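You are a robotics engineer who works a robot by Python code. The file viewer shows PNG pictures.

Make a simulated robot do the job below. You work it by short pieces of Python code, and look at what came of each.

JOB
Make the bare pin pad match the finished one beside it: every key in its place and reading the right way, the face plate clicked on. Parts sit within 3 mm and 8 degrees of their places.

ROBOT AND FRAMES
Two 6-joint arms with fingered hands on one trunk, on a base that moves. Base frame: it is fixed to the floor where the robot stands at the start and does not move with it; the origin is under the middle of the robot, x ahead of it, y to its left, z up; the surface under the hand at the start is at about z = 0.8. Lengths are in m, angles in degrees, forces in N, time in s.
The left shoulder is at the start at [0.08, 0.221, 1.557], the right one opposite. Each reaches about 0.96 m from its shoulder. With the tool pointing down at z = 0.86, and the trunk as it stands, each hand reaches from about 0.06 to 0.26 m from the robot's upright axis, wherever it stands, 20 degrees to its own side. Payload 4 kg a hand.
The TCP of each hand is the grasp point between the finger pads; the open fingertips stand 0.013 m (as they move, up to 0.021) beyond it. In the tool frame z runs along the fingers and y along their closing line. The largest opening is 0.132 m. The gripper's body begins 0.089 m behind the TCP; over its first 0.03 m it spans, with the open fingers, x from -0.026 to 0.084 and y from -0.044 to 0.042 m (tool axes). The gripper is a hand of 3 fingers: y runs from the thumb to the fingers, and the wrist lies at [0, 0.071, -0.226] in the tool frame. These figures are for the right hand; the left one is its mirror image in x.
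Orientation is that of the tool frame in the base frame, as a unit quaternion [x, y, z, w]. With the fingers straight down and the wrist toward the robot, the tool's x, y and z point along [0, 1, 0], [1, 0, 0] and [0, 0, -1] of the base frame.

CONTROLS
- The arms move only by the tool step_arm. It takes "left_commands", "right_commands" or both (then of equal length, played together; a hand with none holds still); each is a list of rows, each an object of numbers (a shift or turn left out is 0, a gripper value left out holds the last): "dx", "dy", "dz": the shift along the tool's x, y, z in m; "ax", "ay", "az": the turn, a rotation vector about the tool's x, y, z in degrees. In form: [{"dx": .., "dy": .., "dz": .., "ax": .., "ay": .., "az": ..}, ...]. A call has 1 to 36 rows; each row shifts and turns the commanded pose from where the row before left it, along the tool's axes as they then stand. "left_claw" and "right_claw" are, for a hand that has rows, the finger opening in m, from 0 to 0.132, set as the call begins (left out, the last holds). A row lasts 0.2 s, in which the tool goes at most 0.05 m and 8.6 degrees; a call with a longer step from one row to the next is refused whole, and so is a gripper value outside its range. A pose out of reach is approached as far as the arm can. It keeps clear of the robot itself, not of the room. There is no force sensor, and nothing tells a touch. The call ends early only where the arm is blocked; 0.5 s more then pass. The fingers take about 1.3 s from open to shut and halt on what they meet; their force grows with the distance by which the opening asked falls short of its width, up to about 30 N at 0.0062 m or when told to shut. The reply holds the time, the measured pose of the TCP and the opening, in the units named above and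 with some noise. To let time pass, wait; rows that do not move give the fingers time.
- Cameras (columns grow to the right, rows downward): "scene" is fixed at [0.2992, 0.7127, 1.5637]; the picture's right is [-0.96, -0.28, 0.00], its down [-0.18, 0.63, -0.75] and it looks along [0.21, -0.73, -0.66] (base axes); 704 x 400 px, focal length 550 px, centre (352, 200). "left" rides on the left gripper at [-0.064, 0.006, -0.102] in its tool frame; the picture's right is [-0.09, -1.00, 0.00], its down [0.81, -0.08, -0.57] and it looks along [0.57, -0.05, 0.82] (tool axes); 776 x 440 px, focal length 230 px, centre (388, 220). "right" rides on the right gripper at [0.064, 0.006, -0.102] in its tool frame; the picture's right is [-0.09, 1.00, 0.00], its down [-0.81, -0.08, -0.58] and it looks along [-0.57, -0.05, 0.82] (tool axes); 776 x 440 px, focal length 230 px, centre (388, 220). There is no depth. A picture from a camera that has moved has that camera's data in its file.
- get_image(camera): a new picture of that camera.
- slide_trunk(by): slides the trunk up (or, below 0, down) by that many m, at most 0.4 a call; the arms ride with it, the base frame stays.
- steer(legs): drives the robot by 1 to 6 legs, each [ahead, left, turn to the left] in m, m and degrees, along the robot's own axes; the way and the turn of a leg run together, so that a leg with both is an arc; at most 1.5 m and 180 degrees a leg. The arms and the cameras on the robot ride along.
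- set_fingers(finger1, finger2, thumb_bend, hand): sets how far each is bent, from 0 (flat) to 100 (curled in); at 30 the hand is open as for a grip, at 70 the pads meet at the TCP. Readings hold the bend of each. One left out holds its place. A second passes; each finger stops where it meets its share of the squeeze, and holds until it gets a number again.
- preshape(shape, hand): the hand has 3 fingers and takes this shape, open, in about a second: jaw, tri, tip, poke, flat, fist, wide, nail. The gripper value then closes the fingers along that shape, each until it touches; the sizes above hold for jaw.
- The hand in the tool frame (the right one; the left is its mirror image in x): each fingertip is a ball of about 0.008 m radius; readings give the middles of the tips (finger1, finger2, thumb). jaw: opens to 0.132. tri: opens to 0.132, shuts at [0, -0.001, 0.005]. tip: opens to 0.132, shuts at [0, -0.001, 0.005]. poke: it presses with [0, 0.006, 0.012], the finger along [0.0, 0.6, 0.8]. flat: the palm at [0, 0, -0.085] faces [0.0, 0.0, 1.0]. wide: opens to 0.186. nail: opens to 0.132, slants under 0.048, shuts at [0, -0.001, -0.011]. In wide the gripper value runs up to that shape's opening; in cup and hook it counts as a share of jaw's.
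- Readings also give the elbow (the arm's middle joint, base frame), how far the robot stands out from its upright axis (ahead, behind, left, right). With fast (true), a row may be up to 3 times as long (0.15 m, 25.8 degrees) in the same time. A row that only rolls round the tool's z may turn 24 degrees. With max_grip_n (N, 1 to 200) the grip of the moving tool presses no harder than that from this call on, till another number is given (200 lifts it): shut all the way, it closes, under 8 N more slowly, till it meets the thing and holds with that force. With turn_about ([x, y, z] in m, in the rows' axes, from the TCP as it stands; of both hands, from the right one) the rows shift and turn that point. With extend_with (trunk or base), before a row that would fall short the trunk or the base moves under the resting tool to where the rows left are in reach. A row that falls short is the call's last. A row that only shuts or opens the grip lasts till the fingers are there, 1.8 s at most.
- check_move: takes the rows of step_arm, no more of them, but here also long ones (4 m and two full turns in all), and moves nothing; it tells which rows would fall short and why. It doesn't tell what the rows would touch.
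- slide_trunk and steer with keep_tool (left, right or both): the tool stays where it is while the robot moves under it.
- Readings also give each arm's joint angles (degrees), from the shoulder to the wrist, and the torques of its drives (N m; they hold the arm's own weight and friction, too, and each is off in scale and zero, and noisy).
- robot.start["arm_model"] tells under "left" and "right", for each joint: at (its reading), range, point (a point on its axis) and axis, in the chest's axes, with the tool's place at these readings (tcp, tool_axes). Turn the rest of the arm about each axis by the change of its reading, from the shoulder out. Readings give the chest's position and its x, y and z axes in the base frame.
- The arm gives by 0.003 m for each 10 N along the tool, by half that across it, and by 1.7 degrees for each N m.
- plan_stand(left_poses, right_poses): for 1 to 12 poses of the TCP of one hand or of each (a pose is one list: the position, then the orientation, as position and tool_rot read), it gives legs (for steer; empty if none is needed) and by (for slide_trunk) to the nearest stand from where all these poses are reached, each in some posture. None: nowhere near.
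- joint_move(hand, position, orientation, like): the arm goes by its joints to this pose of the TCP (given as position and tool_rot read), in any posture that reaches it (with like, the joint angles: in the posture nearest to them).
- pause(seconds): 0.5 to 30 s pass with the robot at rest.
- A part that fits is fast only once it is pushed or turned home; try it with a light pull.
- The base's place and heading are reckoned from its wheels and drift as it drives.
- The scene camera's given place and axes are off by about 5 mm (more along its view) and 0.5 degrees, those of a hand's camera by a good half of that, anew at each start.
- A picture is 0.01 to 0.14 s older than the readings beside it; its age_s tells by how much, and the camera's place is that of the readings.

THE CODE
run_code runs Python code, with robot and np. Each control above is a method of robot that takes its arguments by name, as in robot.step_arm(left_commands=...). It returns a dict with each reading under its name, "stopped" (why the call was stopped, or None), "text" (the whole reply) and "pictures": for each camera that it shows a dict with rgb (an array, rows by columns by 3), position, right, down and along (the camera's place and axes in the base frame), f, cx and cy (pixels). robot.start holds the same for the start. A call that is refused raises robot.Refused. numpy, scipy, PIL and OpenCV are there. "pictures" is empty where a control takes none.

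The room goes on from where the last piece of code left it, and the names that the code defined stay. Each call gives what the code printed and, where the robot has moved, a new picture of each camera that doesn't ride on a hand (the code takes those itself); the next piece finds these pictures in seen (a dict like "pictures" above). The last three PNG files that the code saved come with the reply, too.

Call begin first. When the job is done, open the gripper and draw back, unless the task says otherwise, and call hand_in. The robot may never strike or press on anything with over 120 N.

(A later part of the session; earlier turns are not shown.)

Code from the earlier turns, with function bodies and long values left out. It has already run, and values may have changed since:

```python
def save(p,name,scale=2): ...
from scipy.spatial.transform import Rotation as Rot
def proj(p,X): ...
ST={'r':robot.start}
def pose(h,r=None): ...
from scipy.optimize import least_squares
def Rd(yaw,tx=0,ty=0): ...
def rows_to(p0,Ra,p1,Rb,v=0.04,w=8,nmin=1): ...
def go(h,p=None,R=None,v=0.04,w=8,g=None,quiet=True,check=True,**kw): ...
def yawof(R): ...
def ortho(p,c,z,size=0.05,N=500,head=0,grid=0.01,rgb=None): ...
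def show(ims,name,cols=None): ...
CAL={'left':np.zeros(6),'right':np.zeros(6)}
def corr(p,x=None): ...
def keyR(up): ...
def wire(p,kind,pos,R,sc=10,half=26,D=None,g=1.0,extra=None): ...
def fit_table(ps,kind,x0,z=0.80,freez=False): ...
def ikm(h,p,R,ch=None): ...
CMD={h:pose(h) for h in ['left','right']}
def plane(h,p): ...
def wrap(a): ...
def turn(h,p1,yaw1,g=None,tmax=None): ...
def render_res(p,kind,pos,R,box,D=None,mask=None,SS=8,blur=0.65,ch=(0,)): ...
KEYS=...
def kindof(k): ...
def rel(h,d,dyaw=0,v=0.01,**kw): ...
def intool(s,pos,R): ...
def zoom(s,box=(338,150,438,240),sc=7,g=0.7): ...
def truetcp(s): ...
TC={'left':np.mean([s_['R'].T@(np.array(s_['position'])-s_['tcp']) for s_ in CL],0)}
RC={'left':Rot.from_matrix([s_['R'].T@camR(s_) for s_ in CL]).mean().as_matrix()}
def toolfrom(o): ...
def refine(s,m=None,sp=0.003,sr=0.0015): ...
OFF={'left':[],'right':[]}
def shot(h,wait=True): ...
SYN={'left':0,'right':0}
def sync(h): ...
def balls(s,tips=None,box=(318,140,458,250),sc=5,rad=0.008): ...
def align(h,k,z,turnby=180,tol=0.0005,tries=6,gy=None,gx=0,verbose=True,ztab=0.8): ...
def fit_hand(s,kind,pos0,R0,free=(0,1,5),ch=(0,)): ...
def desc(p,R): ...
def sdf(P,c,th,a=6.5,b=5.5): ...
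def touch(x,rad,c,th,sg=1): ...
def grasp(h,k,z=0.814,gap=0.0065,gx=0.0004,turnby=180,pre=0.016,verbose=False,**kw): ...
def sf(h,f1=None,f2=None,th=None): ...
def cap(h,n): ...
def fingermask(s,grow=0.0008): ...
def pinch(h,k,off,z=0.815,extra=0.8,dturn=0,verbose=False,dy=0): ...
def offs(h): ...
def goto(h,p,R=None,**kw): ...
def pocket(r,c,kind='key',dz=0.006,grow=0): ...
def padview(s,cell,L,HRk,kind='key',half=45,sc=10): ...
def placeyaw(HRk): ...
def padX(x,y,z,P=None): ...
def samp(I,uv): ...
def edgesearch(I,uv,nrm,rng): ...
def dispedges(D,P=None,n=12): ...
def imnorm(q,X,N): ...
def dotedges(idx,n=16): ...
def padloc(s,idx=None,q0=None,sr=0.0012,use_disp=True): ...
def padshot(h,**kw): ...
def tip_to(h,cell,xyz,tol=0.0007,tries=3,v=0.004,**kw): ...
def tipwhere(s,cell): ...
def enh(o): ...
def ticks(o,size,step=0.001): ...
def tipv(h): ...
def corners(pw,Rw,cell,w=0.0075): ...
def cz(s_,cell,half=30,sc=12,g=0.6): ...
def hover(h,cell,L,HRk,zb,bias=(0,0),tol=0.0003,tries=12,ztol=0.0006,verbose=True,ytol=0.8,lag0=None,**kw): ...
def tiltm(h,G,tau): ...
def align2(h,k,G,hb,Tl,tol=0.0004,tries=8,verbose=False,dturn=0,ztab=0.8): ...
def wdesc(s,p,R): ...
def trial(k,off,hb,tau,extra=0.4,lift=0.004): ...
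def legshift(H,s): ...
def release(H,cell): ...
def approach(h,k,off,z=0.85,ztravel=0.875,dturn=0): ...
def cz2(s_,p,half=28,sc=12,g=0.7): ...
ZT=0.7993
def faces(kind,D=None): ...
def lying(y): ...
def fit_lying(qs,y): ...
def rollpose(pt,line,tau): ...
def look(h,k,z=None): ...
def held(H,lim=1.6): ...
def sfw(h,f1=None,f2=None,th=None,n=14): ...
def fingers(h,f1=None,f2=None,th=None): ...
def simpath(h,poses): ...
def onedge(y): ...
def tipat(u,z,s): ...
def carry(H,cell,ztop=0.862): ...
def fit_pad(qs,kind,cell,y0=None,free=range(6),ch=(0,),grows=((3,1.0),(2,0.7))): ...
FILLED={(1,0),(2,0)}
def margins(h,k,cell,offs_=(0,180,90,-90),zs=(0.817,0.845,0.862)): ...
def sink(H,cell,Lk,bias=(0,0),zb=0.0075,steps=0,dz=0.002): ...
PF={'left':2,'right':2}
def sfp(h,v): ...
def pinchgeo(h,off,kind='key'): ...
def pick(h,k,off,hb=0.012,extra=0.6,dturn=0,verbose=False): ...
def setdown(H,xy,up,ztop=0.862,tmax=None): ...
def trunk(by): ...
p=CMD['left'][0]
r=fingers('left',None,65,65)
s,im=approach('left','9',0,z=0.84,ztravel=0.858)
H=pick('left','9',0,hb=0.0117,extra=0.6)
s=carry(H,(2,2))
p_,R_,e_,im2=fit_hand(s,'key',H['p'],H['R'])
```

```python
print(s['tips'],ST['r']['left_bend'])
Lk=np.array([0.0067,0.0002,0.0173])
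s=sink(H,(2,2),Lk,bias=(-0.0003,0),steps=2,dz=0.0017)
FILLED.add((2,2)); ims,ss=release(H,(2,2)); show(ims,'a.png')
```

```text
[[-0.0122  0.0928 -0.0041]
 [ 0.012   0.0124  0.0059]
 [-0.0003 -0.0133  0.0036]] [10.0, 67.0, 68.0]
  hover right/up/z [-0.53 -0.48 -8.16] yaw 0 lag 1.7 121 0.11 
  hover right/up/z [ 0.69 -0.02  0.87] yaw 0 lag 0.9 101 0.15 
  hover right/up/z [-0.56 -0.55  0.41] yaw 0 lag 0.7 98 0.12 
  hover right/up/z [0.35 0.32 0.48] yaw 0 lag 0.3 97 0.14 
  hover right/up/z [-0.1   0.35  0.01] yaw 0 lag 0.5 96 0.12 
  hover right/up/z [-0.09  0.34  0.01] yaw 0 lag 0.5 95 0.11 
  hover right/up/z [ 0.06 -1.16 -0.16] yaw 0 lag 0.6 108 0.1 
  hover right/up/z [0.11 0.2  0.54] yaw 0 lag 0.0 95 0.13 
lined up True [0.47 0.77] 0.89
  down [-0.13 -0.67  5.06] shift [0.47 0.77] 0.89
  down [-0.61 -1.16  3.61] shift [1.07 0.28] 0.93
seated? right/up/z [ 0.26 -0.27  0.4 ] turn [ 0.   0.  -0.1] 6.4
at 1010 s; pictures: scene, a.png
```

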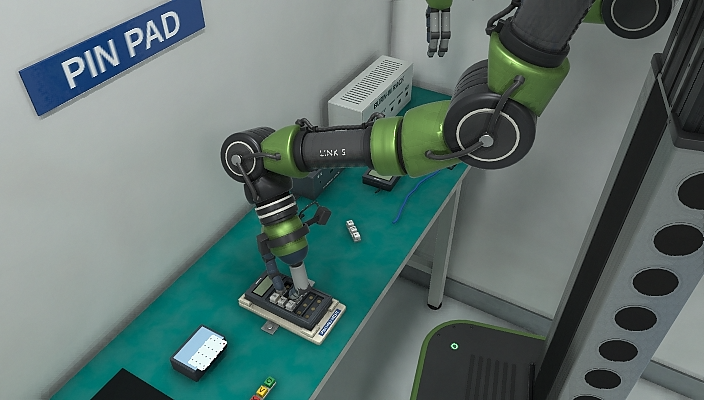

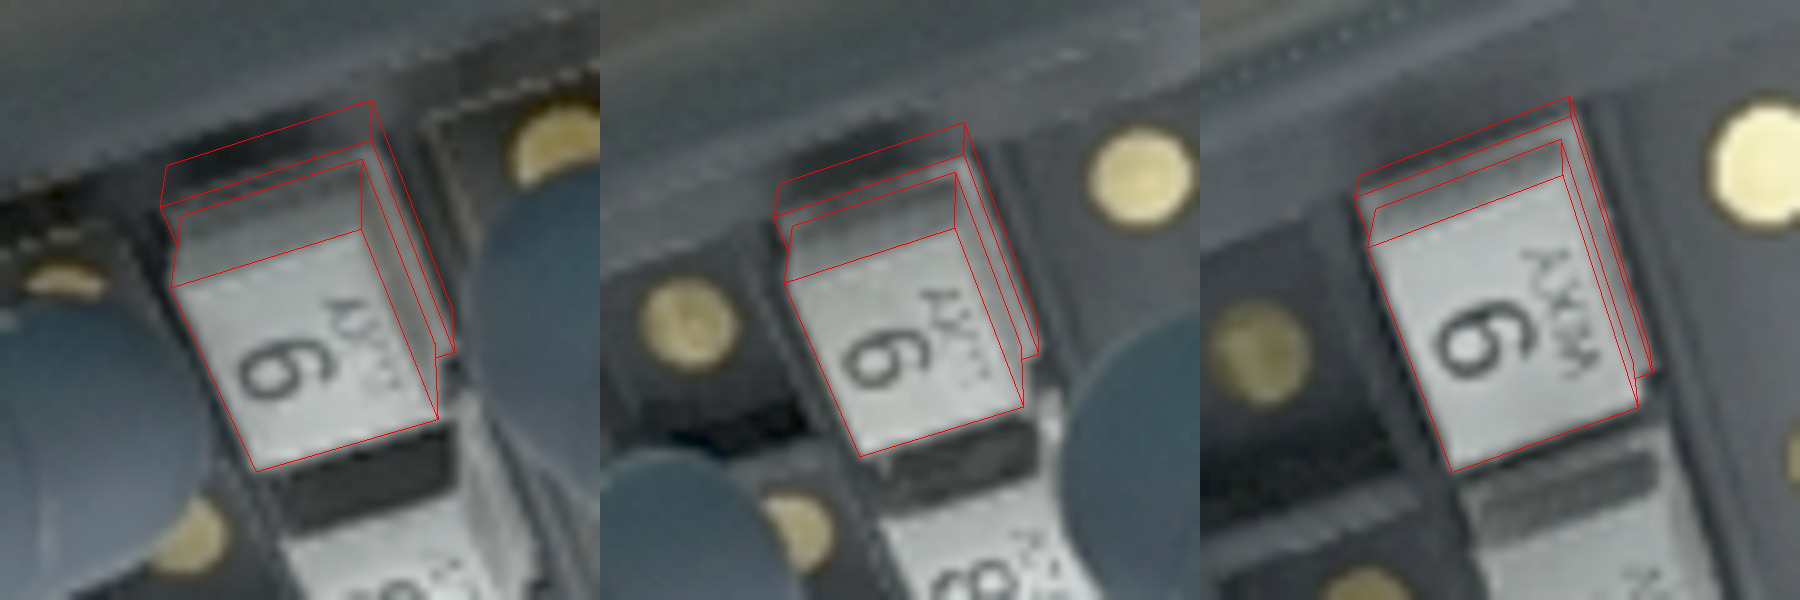

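```python
turn('left',[0.56,0.24,0.885],-100)
r=fingers('left',0,None,None); print(r['left_bend'],r['left_fingertips'])
r=fingers('right',0,64.5,64.5); PF['right']=2; print(r['right_bend'],r['right_fingertips'])
sl=shot('left'); sr=shot('right'); save(sr,'a.png'); print(sr['q'],sr['tcp'])
```

```text
[0.0, 66.0, 66.0] [[-0.0121, 0.1028, -0.0128], [0.0126, 0.0139, 0.0047], [-0.0004, -0.0147, 0.0035]]
[0.0, 64.0, 64.0] [[0.0114, 0.1037, -0.0131], [-0.0117, 0.018, 0.0055], [0.0003, -0.0192, 0.0042]]
[18.7, -23.6, 0.0, 124.4, -31.2, -75.4, -127.6] [ 0.4406 -0.4428  1.0224]
at 1020 s; pictures: scene, a.png
```

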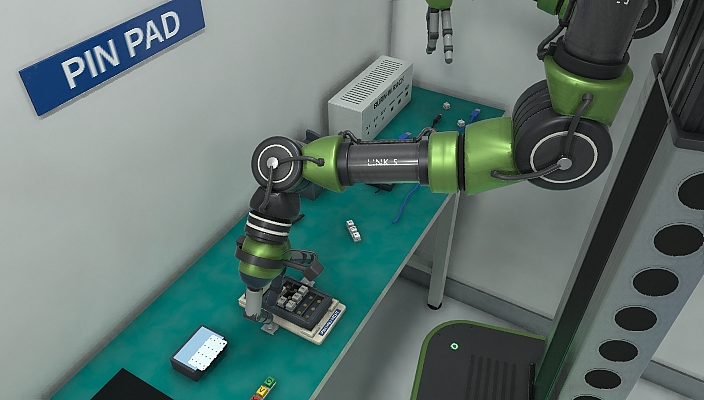

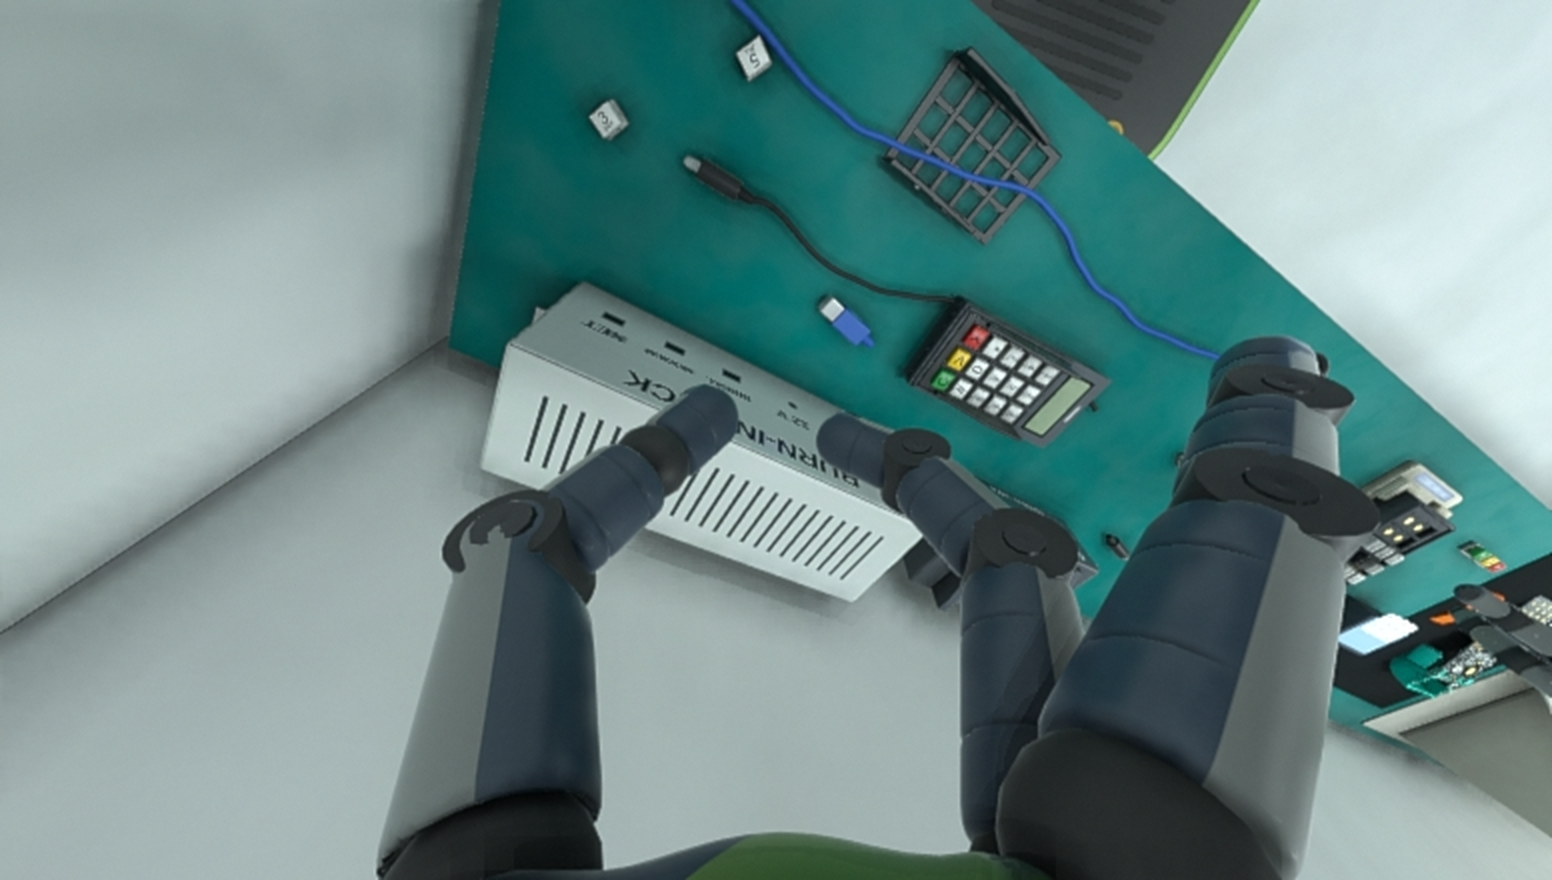

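```python
Mx=np.diag([-1,1,1.]); TC['right']=Mx@TC['left']; RC['right']=Mx@RC['left']@Mx
print(OFF.keys(),SYN); OFF.setdefault('right',[])
sr=shot('right'); print(sr['R'].T@(sr['pos_raw']-sr['tcp_raw']), np.degrees(Rot.from_matrix(pose('right')[1].T@sr['R']).as_rotvec()))
turn('left',[0.58,0.30,0.89],-100)
for yw in range(-120,200,20):
    print(yw,wrap(yw-plane('right',(0.51,-0.034))).round(),[ (lambda r:int(r[2]) if r[1]<1e-3 else -99)(ikm('right',[0.51,-0.034,z],Rd(yw))) for z in (0.85,0.88,0.92)],end=' | ')
```

```text
dict_keys(['left', 'right']) {'left': 2, 'right': 3}
[ 0.064   0.0073 -0.1018] [-0.0748 -0.1179 -0.0902]
-120 -160.0 [29, 25, 22] | -100 -140.0 [56, 52, 48] | -80 -120.0 [51, 47, 41] | -60 -100.0 [38, 34, 28] | -40 -80.0 [28, 23, 17] | -20 -60.0 [19, 14, 7] | 0 -40.0 [14, 7, 0] | 20 -20.0 [11, 3, -4] | 40 -0.0 [10, 2, -6] | 60 20.0 [11, 3, -4] | 80 40.0 [13, 7, 0] | 100 60.0 [19, 13, 7] | 120 80.0 [27, 22, 16] | 140 100.0 [38, 33, 28] | 160 120.0 [50, 46, 40] | 180 140.0 [58, 53, 49] |
at 1022 s; pictures: scene
```

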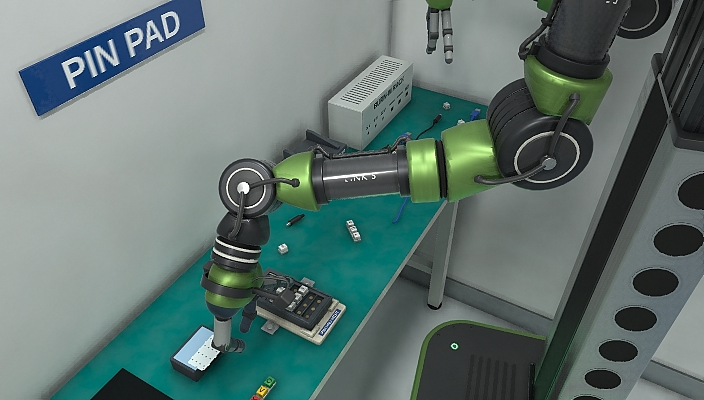

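```python
RV=[]
def view(p,yw,tx=0,ty=0):
    if abs(wrap(yawof(CMD['right'][1])-yw))>50: turn('right',p,yw)
    go('right',p,Rd(yw,tx,ty),v=0.03); s=shot('right'); RV.append(s); return s
turn('right',[0.46,-0.2,0.96],160); turn('right',[0.51,-0.034,0.90],190)
P0=np.array([0.5107,-0.0338])
for (dx,dy,z,yw,tx,ty) in [(0,0,0.90,190,0,0),(0,0,0.85,190,0,0),(0.03,-0.02,0.87,170,0,0),(0,0,0.86,160,0,20),(0,0,0.87,150,0,-15),(-0.03,0.02,0.88,140,0,0),(0,0,0.85,120,0,0),(0,0,0.865,110,-15,0),(0.02,0.02,0.86,90,0,0),(0,0,0.85,60,0,0),(-0.02,-0.02,0.855,30,0,0),(0,0,0.85,5,0,0)]:
    view([P0[0]+dx,P0[1]+dy,z],yw,tx,ty)
ims=[];obs=[]
for s in RV:
    q=corr(s); q['ch']=(0,); x,e=fit_table([q],kindof('*'),KEYS['*'],z=ZT); print(x.round(4),round(e,1))
    ims.append(wire(q,kindof('*'),np.array([x[0],x[1],x[3]]),keyR(x[2]),half=70,sc=3))
show(ims,'a.png',4)
```

```text
right at [ 0.5077 -0.0375  0.8992] err mm [-3.  -3.7 -0.8] deg [ 0.    0.   -0.02] q [-46.6, -4.0, 0.0, 87.2, -28.8, -52.9, -131.9] gap 0.1096
right at [ 0.5275 -0.0151  0.8585] err mm [-3.2 -1.3 -1.5] deg [ 0.11 -0.11  0.  ] q [-47.5, 22.9, 0.0, 45.0, -26.0, -98.4, -39.1] gap 0.1095
[ 0.5091 -0.0322 35.6442  0.7993] 5.2
[ 0.5087 -0.0319 35.6782  0.7993] 6.7
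[ 0.51   -0.0322 35.5571  0.7993] 5.2
[ 0.5105 -0.0335 35.2534  0.7993] 5.7
[ 0.5107 -0.0324 35.423   0.7993] 7.3
[ 0.5109 -0.0344 35.3578  0.7993] 8.2
[ 0.5124 -0.0326 35.2481  0.7993] 9.1
[ 0.5112 -0.0333 35.3042  0.7993] 7.9
[ 0.5119 -0.0354 35.2747  0.7993] 6.1
[ 0.5113 -0.0362 35.1348  0.7993] 6.7
[ 0.5113 -0.0359 35.2502  0.7993] 7.1
[ 0.5091 -0.0364 35.412   0.7993] 5.8
at 1048 s; pictures: scene, a.png
```

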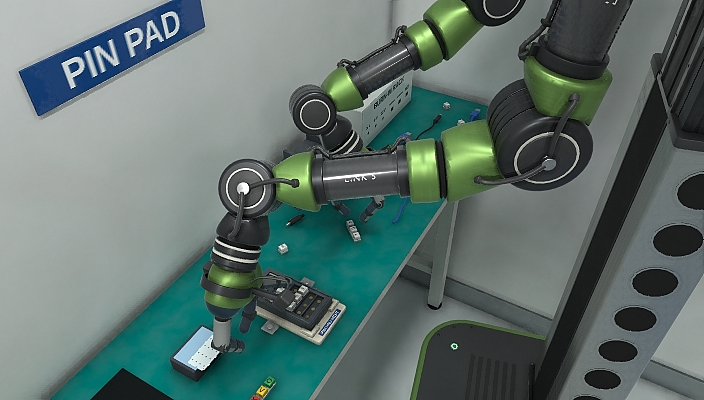

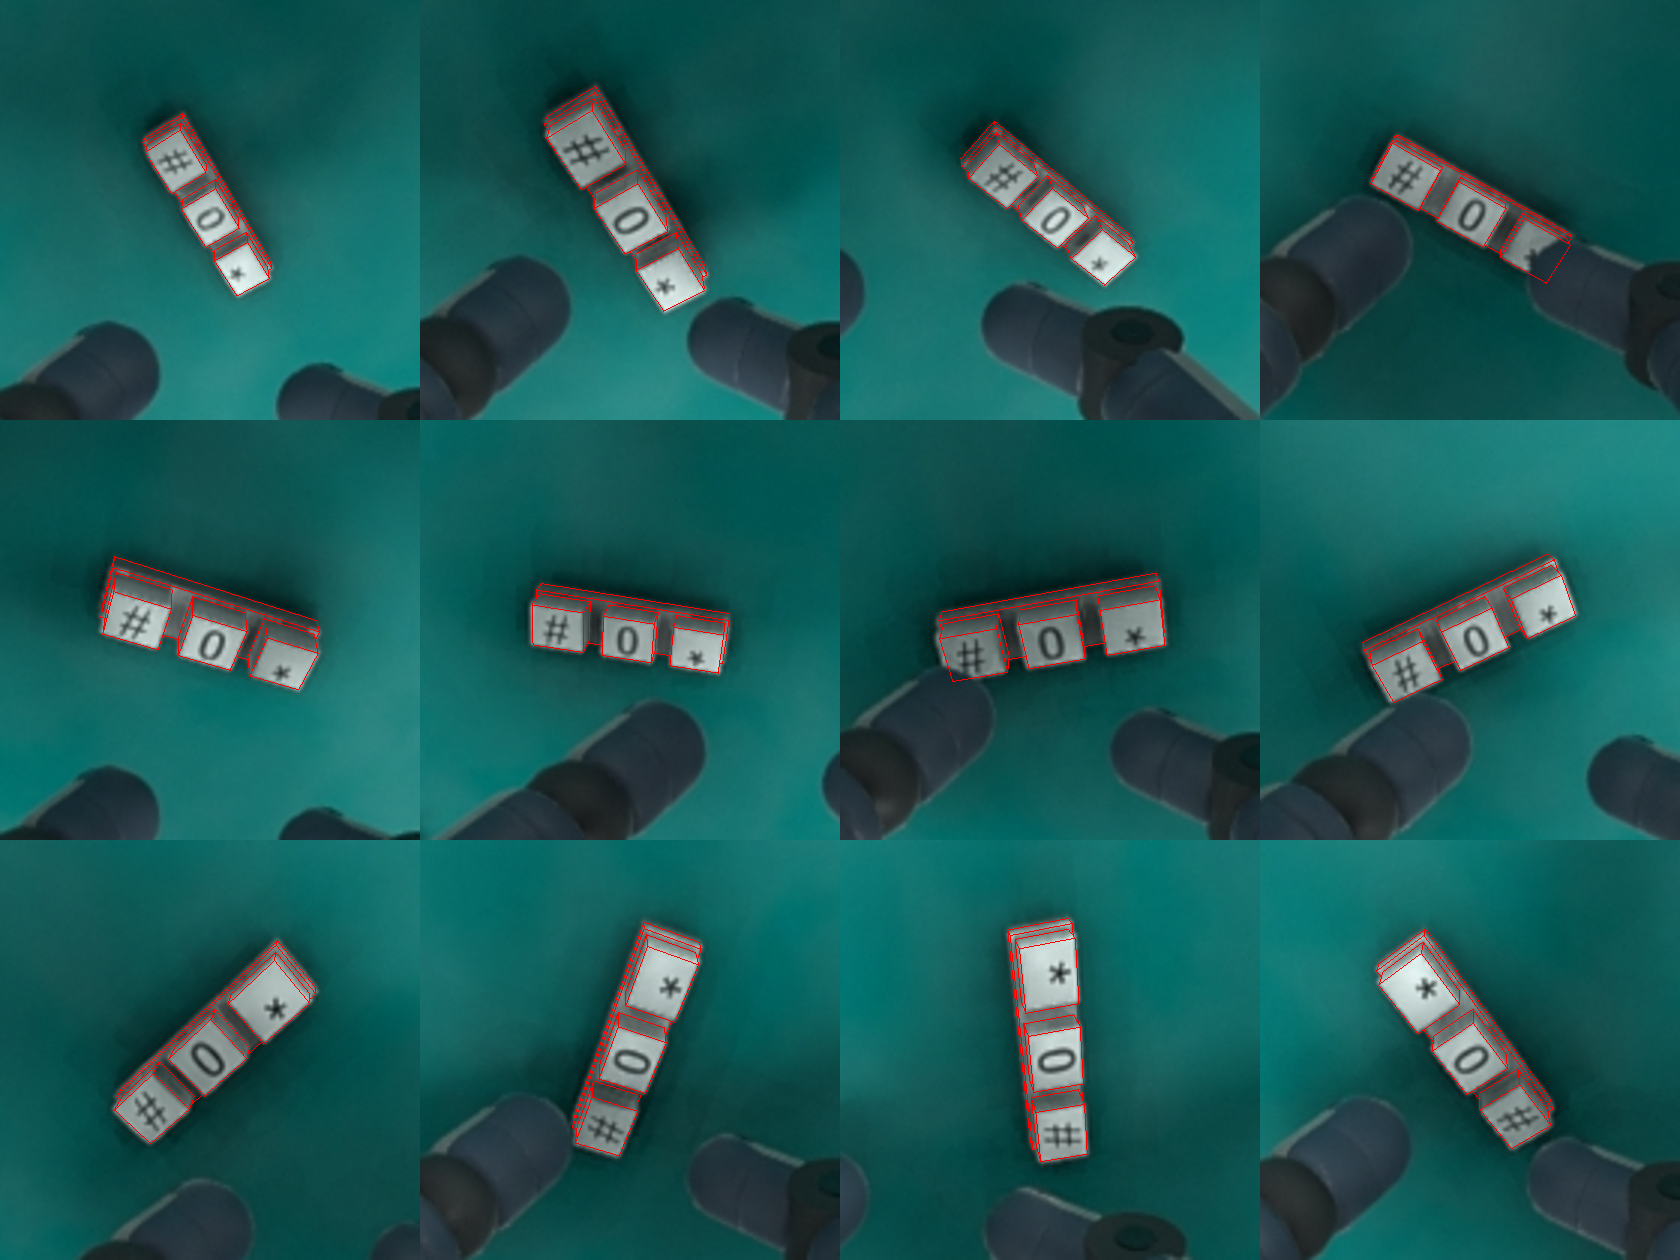

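```python
obs=[]
for i,s in enumerate(RV):
    q=corr(s,np.zeros(6)); q['ch']=(0,); x,e=fit_table([q],kindof('*'),KEYS['*'],z=ZT,freez=True)
    pts=np.array([x[0],x[1],x[3]])+np.array([[-0.018,0,0.011],[0.018,0,0.011]])@keyR(x[2]).T
    obs.append((s,proj(q,pts),0.3 if i==3 else 1)); print(round(x[3],4),end=' ')
def fcal(y):
    pts=np.array([y[6],y[7],y[8]])+np.array([[-0.018,0,0.011],[0.018,0,0.011]])@keyR(y[9]).T; res=[]
    for i,(s,uv,w_) in enumerate(obs):
        q=dict(corr(s,y[:6])); d=y[10+3*i:13+3*i]; q['position']=q['position']+d
        res+= [((proj(q,pts)-uv)*w_/0.2).ravel(),d/0.0005]
    return np.concatenate(res+[y[:3]/0.003,y[3:6]/0.005])
r=least_squares(fcal,np.r_[np.zeros(6),0.5107,-0.0338,ZT,35.3,np.zeros(3*len(obs))],x_scale='jac')
sg=np.sqrt(np.diag(np.linalg.inv(r.jac.T@r.jac))); print('\n',r.x[:10].round(4),sg[:10].round(4),r.fun.std())
CAL['right']=r.x[:6]
sfp('left',64.5); sl=shot('left'); sr=shot('right')
tl=np.array([[0.012,0.0183,0.0055],[0,-0.019,0.0045]])
show([balls(sl,tl,sc=6)[:,::-1],balls(sr,tl*[-1,1,1],sc=6)],'a.png'); print(sl['tips'],sr['tips'])
```

```text
0.8025 0.8027 0.8013 0.8019 0.8019 0.8028 0.8033 0.8028 0.8032 0.8032 0.8023 0.8027 
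 [-0.0004 -0.001   0.     -0.0012  0.0034 -0.0008  0.5094 -0.0345  0.8021 35.5286] [0.0006 0.0009 0.0009 0.004  0.0038 0.004  0.0002 0.0002 0.0011 0.2619] 0.473033443274604
[[-0.0118  0.1051 -0.0137]
 [ 0.0114  0.0168  0.0059]
 [ 0.0002 -0.0184  0.0047]] [[ 0.0114  0.1037 -0.0131]
 [-0.0117  0.018   0.0055]
 [ 0.0003 -0.0192  0.0042]]
at 1051 s; pictures: scene, a.png
```

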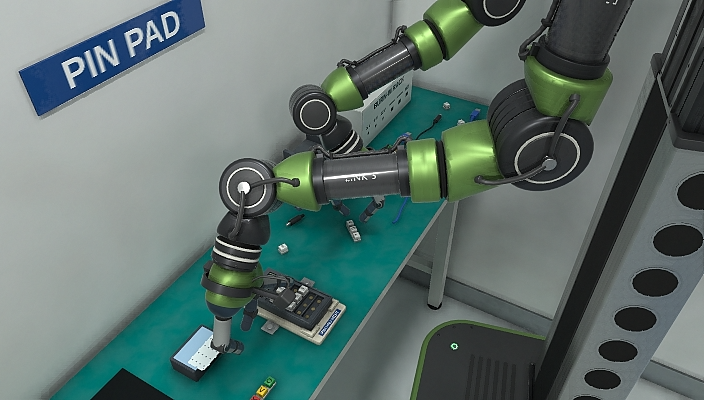

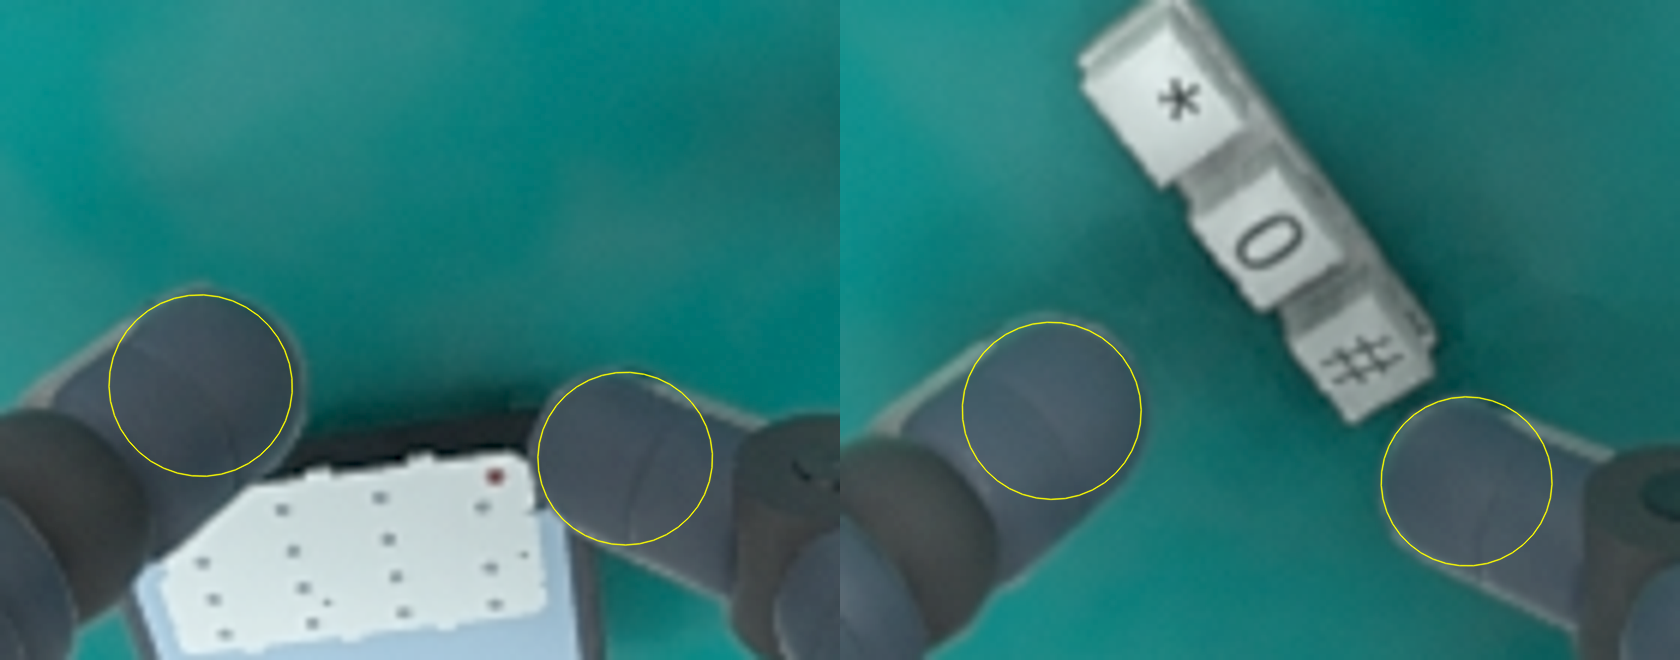

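```python
CAL['right']=r.x[:6]+np.r_[0,-0.575,0.818,0,0,0]*0.0027
for s in RV[::2]:
    q=corr(s); q['ch']=(0,); x,e=fit_table([q],kindof('*'),KEYS['*'],z=ZT); print(x.round(4),round(e,1))
turn('right',[0.51,-0.034,0.852],110)
turn('right',[0.49,-0.10,0.89],125)
s,im=approach('right','3',180,z=0.845,ztravel=0.89)
save(s,'a.png'); show([im],'b.png')
```

```text
[ 0.5091 -0.0342 35.6066  0.7993] 4.5
[ 0.51   -0.0348 35.5833  0.7993] 4.8
[ 0.5095 -0.0341 35.503   0.7993] 6.0
[ 0.5105 -0.0338 35.5855  0.7993] 6.4
[ 0.5102 -0.0348 35.7258  0.7993] 4.5
[ 0.5098 -0.0342 35.5026  0.7993] 5.7
right at [ 0.3952 -0.5498  0.8462] err mm [-1.5 -3.1  1.2] deg [0.13 0.09 0.16] q [39.4, -10.6, 0.0, 84.4, -41.8, -66.4, -93.0] gap 0.1095
found 3 [   0.4022   -0.5492 -134.9567    0.7993] 5.0 [39.4, -10.6, 0.0, 84.4, -41.8, -66.4, -93.0]
at 1061 s; pictures: scene, a.png, b.png
```

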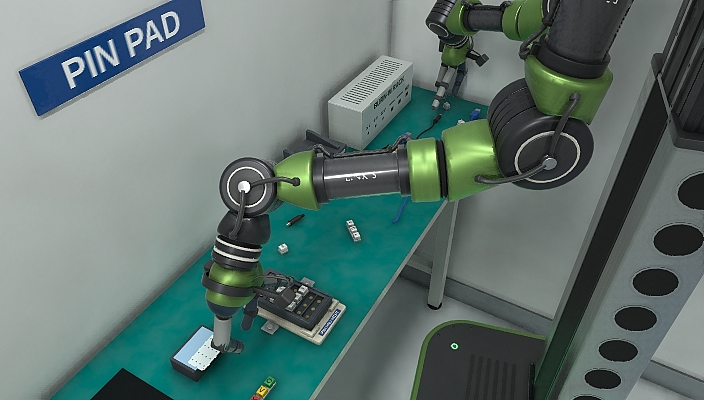

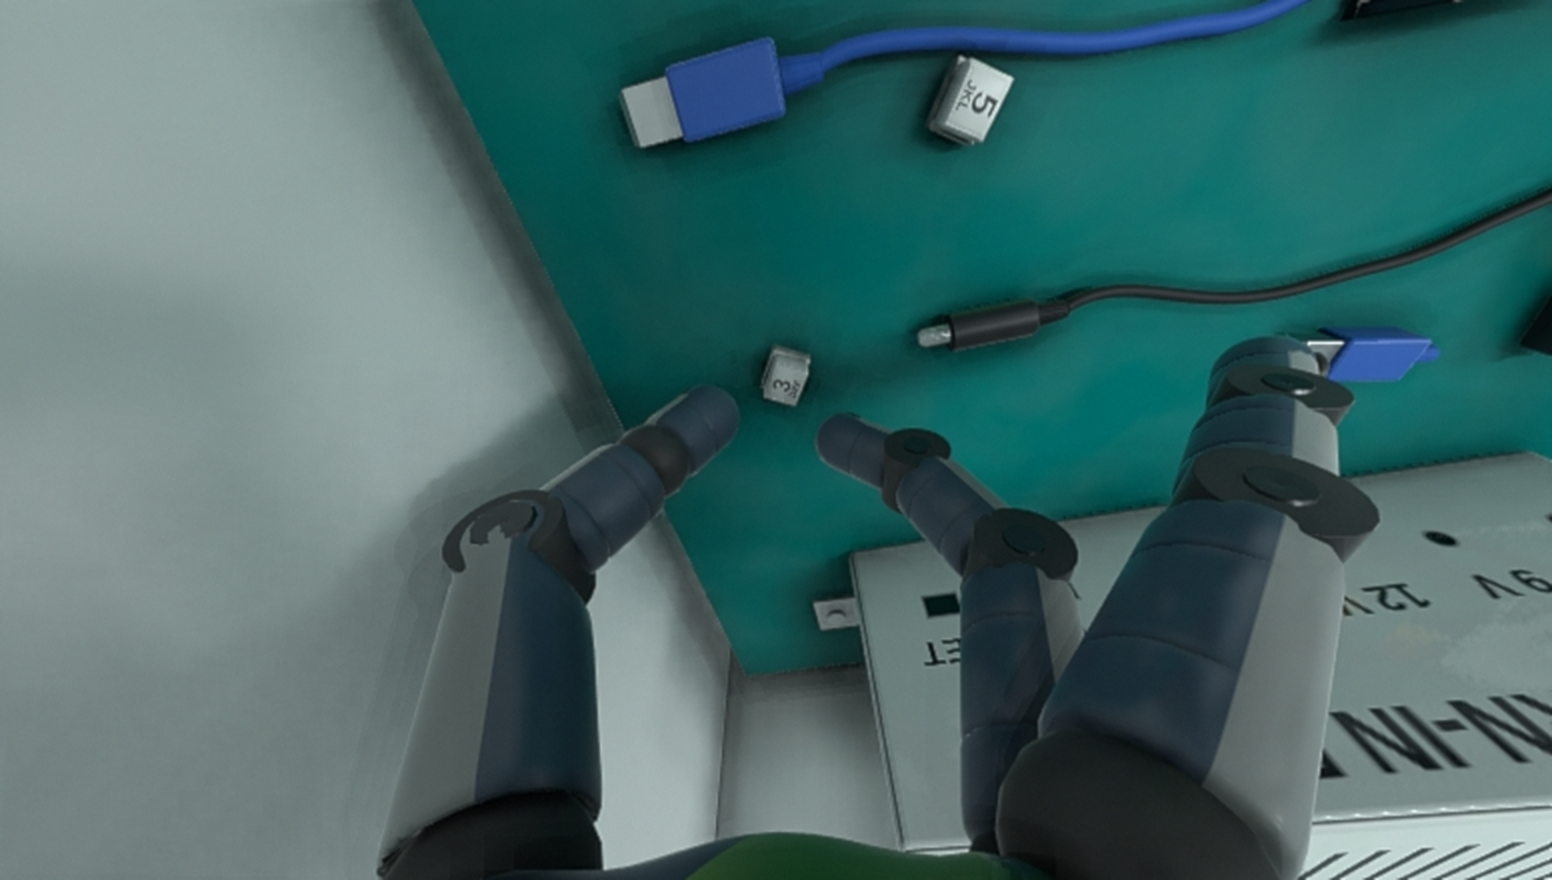

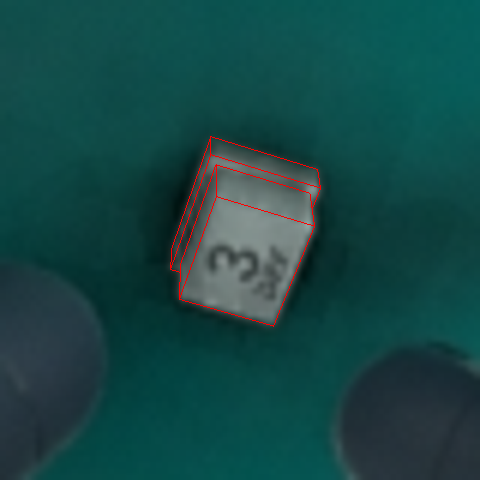

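```python
SV5=s
H=pick('right','3',180,hb=0.0113,extra=0.7,verbose=True)
show([zoom(H['s'],(328,150,448,260),5),zoom(H['s1'],(328,150,448,260),5)],'a.png'); print(H['ok'],H['s1']['tcp'],H['s1']['tips'])
```

```text
align 3 [   0.4022   -0.5492 -134.8261] 5.1 [  1.18   1.93 -29.86] 1.9
  align 3 [   0.4027   -0.5497 -134.1762] 6.4 [-0.37 -2.02  0.4 ] 1.1
  align 3 [   0.4029   -0.5492 -134.1641] 5.6 [0.06 0.25 0.69] 0.3
  align 3 [   0.4029   -0.5496 -133.9027] 5.3 [0.08 0.1  0.2 ] 0.1
picked 3 pos [-6.49  0.23 16.8 ] up 154.7 lean x -0.0 y 0.0 aligned to [0.08 0.1  0.2 ] shift [-0.05 -0.17] 0.96
True [ 0.3972 -0.5478  0.8219] [[ 0.0114  0.1037 -0.0131]
 [-0.012   0.0121  0.0051]
 [ 0.0003 -0.0135  0.0037]]
at 1070 s; pictures: scene, a.png
```

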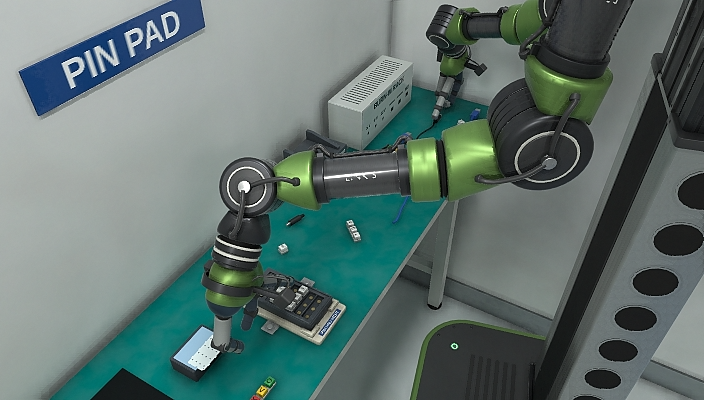

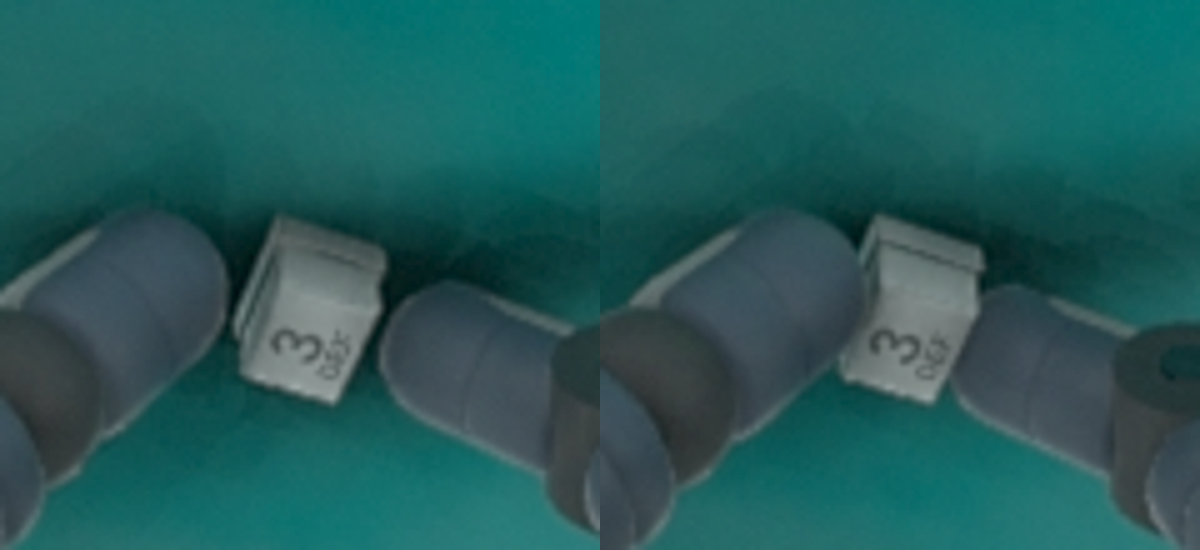

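```python
p=CMD['right'][0]; go('right',[p[0],p[1],0.872],v=0.012); held(H)
turn('right',[0.42,-0.30,0.874],105); held(H)
turn('right',[0.47,-0.10,0.868],130); held(H)
go('right',[0.52,0.0,0.845],v=0.025)
im=setdown(H,(0.545,0.04),-70,ztop=0.838); show([im],'a.png')
```

```text
held [-0.06 -0.11] 0.95
  held [-0.18 -0.18] 0.95
  held [-0.17 -0.29] 0.97
right at [ 0.5167 -0.0023  0.8443] err mm [-3.3 -2.3 -0.7] deg [0.   0.   0.13] q [-52.5, 16.2, 0.0, 52.4, -39.4, -81.3, -66.7] gap 0.1031
  held [-0.17 -0.29] 0.96
set down 3 [  0.5438   0.0374 -69.1283   0.7993] 5.1
at 1088 s; pictures: scene, a.png
```

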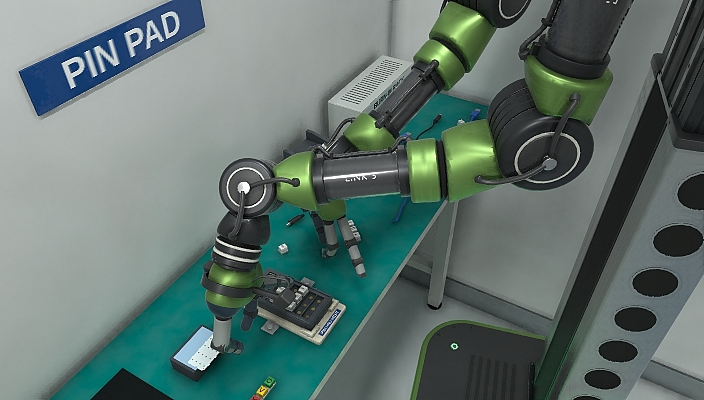

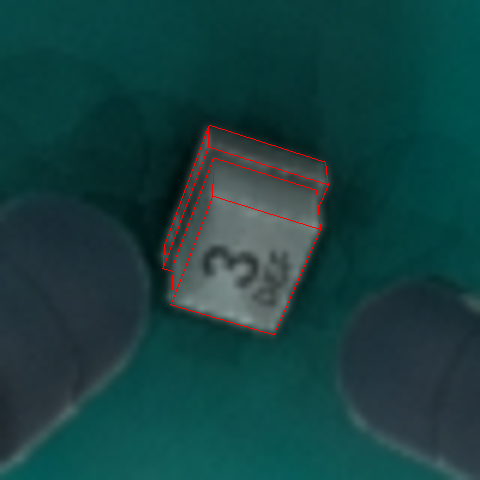

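```python
q=corr(SV5); q['ch']=(0,); x,e=fit_table([q],'key',KEYS['5'],z=ZT); print(x,e); KEYS['5']=list(x[:3])
p=CMD['right'][0]; go('right',[p[0],p[1],0.86],v=0.02)
turn('right',[0.47,-0.12,0.878],130)
s,im=approach('right','5',0,z=0.85,ztravel=0.878)
save(s,'a.png'); show([ortho(corr(SV5),KEYS['5'][:2],ZT+0.002,size=0.06,N=500,head=KEYS['5'][2]),ortho(corr(s),KEYS['5'][:2],ZT+0.002,size=0.06,N=500,head=KEYS['5'][2]),im],'b.png')
```

```text
[ 0.3555 -0.4768 44.6229  0.7993] 7.936554332604067
Traceback (most recent call last):
  File "code127", line 5, in <module>
    s,im=approach('right','5',0,z=0.85,ztravel=0.878)
         ~~~~~~~~^^^^^^^^^^^^^^^^^^^^^^^^^^^^^^^^^^^^
  File "code68", line 7, in approach
    turn(h,pt,yw); pt[2]=z; go(h,pt,v=0.02)
    ~~~~^^^^^^^^^
  File "code24", line 37, in turn
    r=path(h,poses,g=g,w=8.4); return r
  File "code24", line 16, in path
    raise Stop('CHECK '+c['text'])
Stop: CHECK right hand would fall short: row 10, 11 (row 10: the arm would meet the robot's body; short by 0.009 m and 2.0 degrees; another posture of the arm reaches the last pose; with extend_with the robot looks for a place from which the rows are in reach)
right fingertips at the last pose, as now bent (base frame): [[0.373, -0.375, 0.89], [0.365, -0.466, 0.872], [0.342, -0.492, 0.873]]
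at 1090 s; pictures: scene
```

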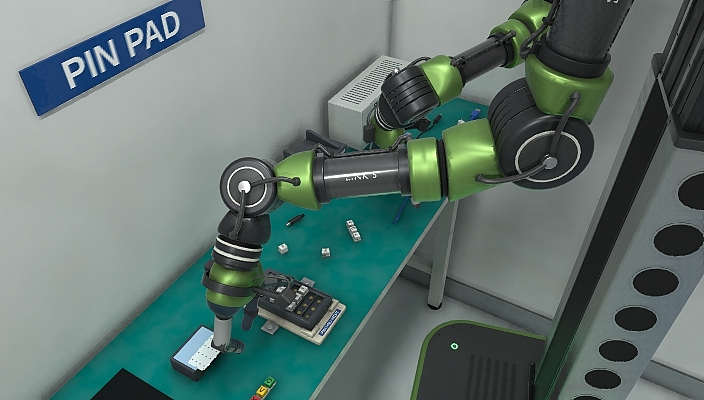

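```python
def chkposes(h,poses,v=0.04):
    rows=[];p0,Ra=CMD[h]
    for p,R in poses:
        rows+=rows_to(p0,Ra,np.array(p,float),R,1.0,60); p0,Ra=np.array(p,float),R
    t=robot.check_move(**{h+'_commands':rows})['text']; return t.split('\n')[0][:230]
for yw in (70,45,19,-22):
    for z in (0.85,0.817):
        print(yw,z,chkposes('right',[([0.42,-0.42,0.86],Rd(80)),([0.38,-0.47,z],Rd((80+yw)/2)),([0.352,-0.475,z],Rd(yw))]))
show([ortho(corr(SV5),KEYS['5'][:2],ZT+0.002,size=0.08,N=700,head=KEYS['5'][2])],'b.png')
```

```text
70 0.85 every row is in reach
70 0.817 every row is in reach
45 0.85 every row is in reach
45 0.817 every row is in reach
19 0.85 every row is in reach
19 0.817 every row is in reach
-22 0.85 every row is in reach
-22 0.817 every row is in reach
at 1090 s; pictures: scene, b.png
```

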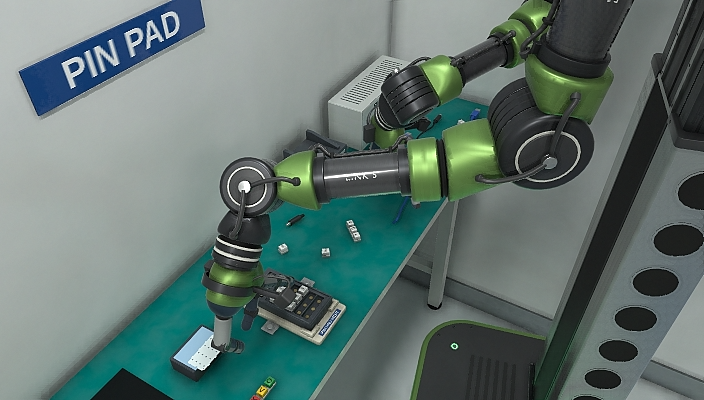

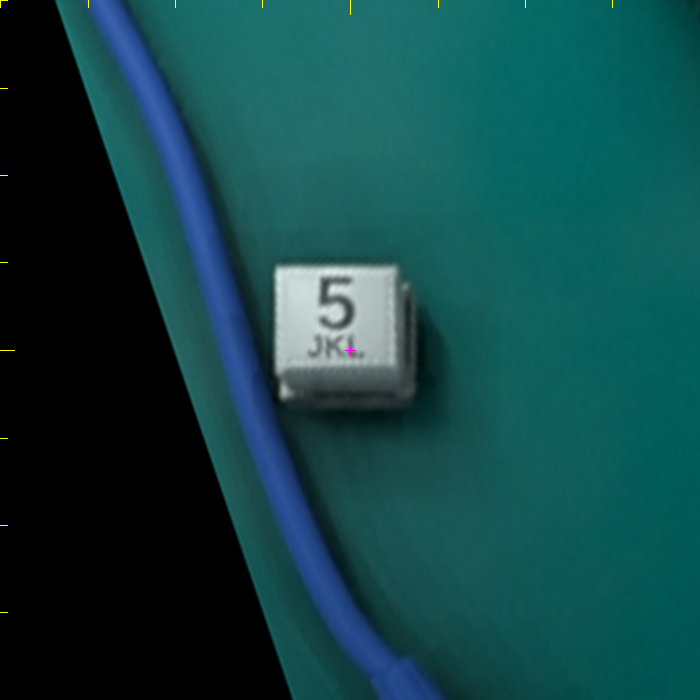

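```python
PV=[]
turn('right',[0.43,-0.33,0.875],85); PV.append(shot('right'))
go('right',[0.41,-0.36,0.865],Rd(70)); PV.append(shot('right'))
go('right',[0.42,-0.42,0.86],Rd(75)); PV.append(shot('right'))
for i,n_ in enumerate('abc'): save(PV[i],n_+'.png')
```

```text
right at [ 0.4096 -0.364   0.864 ] err mm [-0.4 -4.  -1. ] deg [0.02 0.11 0.19] q [-1.5, -19.1, 0.0, 94.3, -36.7, -91.7, -64.2] gap 0.1077
at 1096 s; pictures: scene, a.png, b.png, c.png
```

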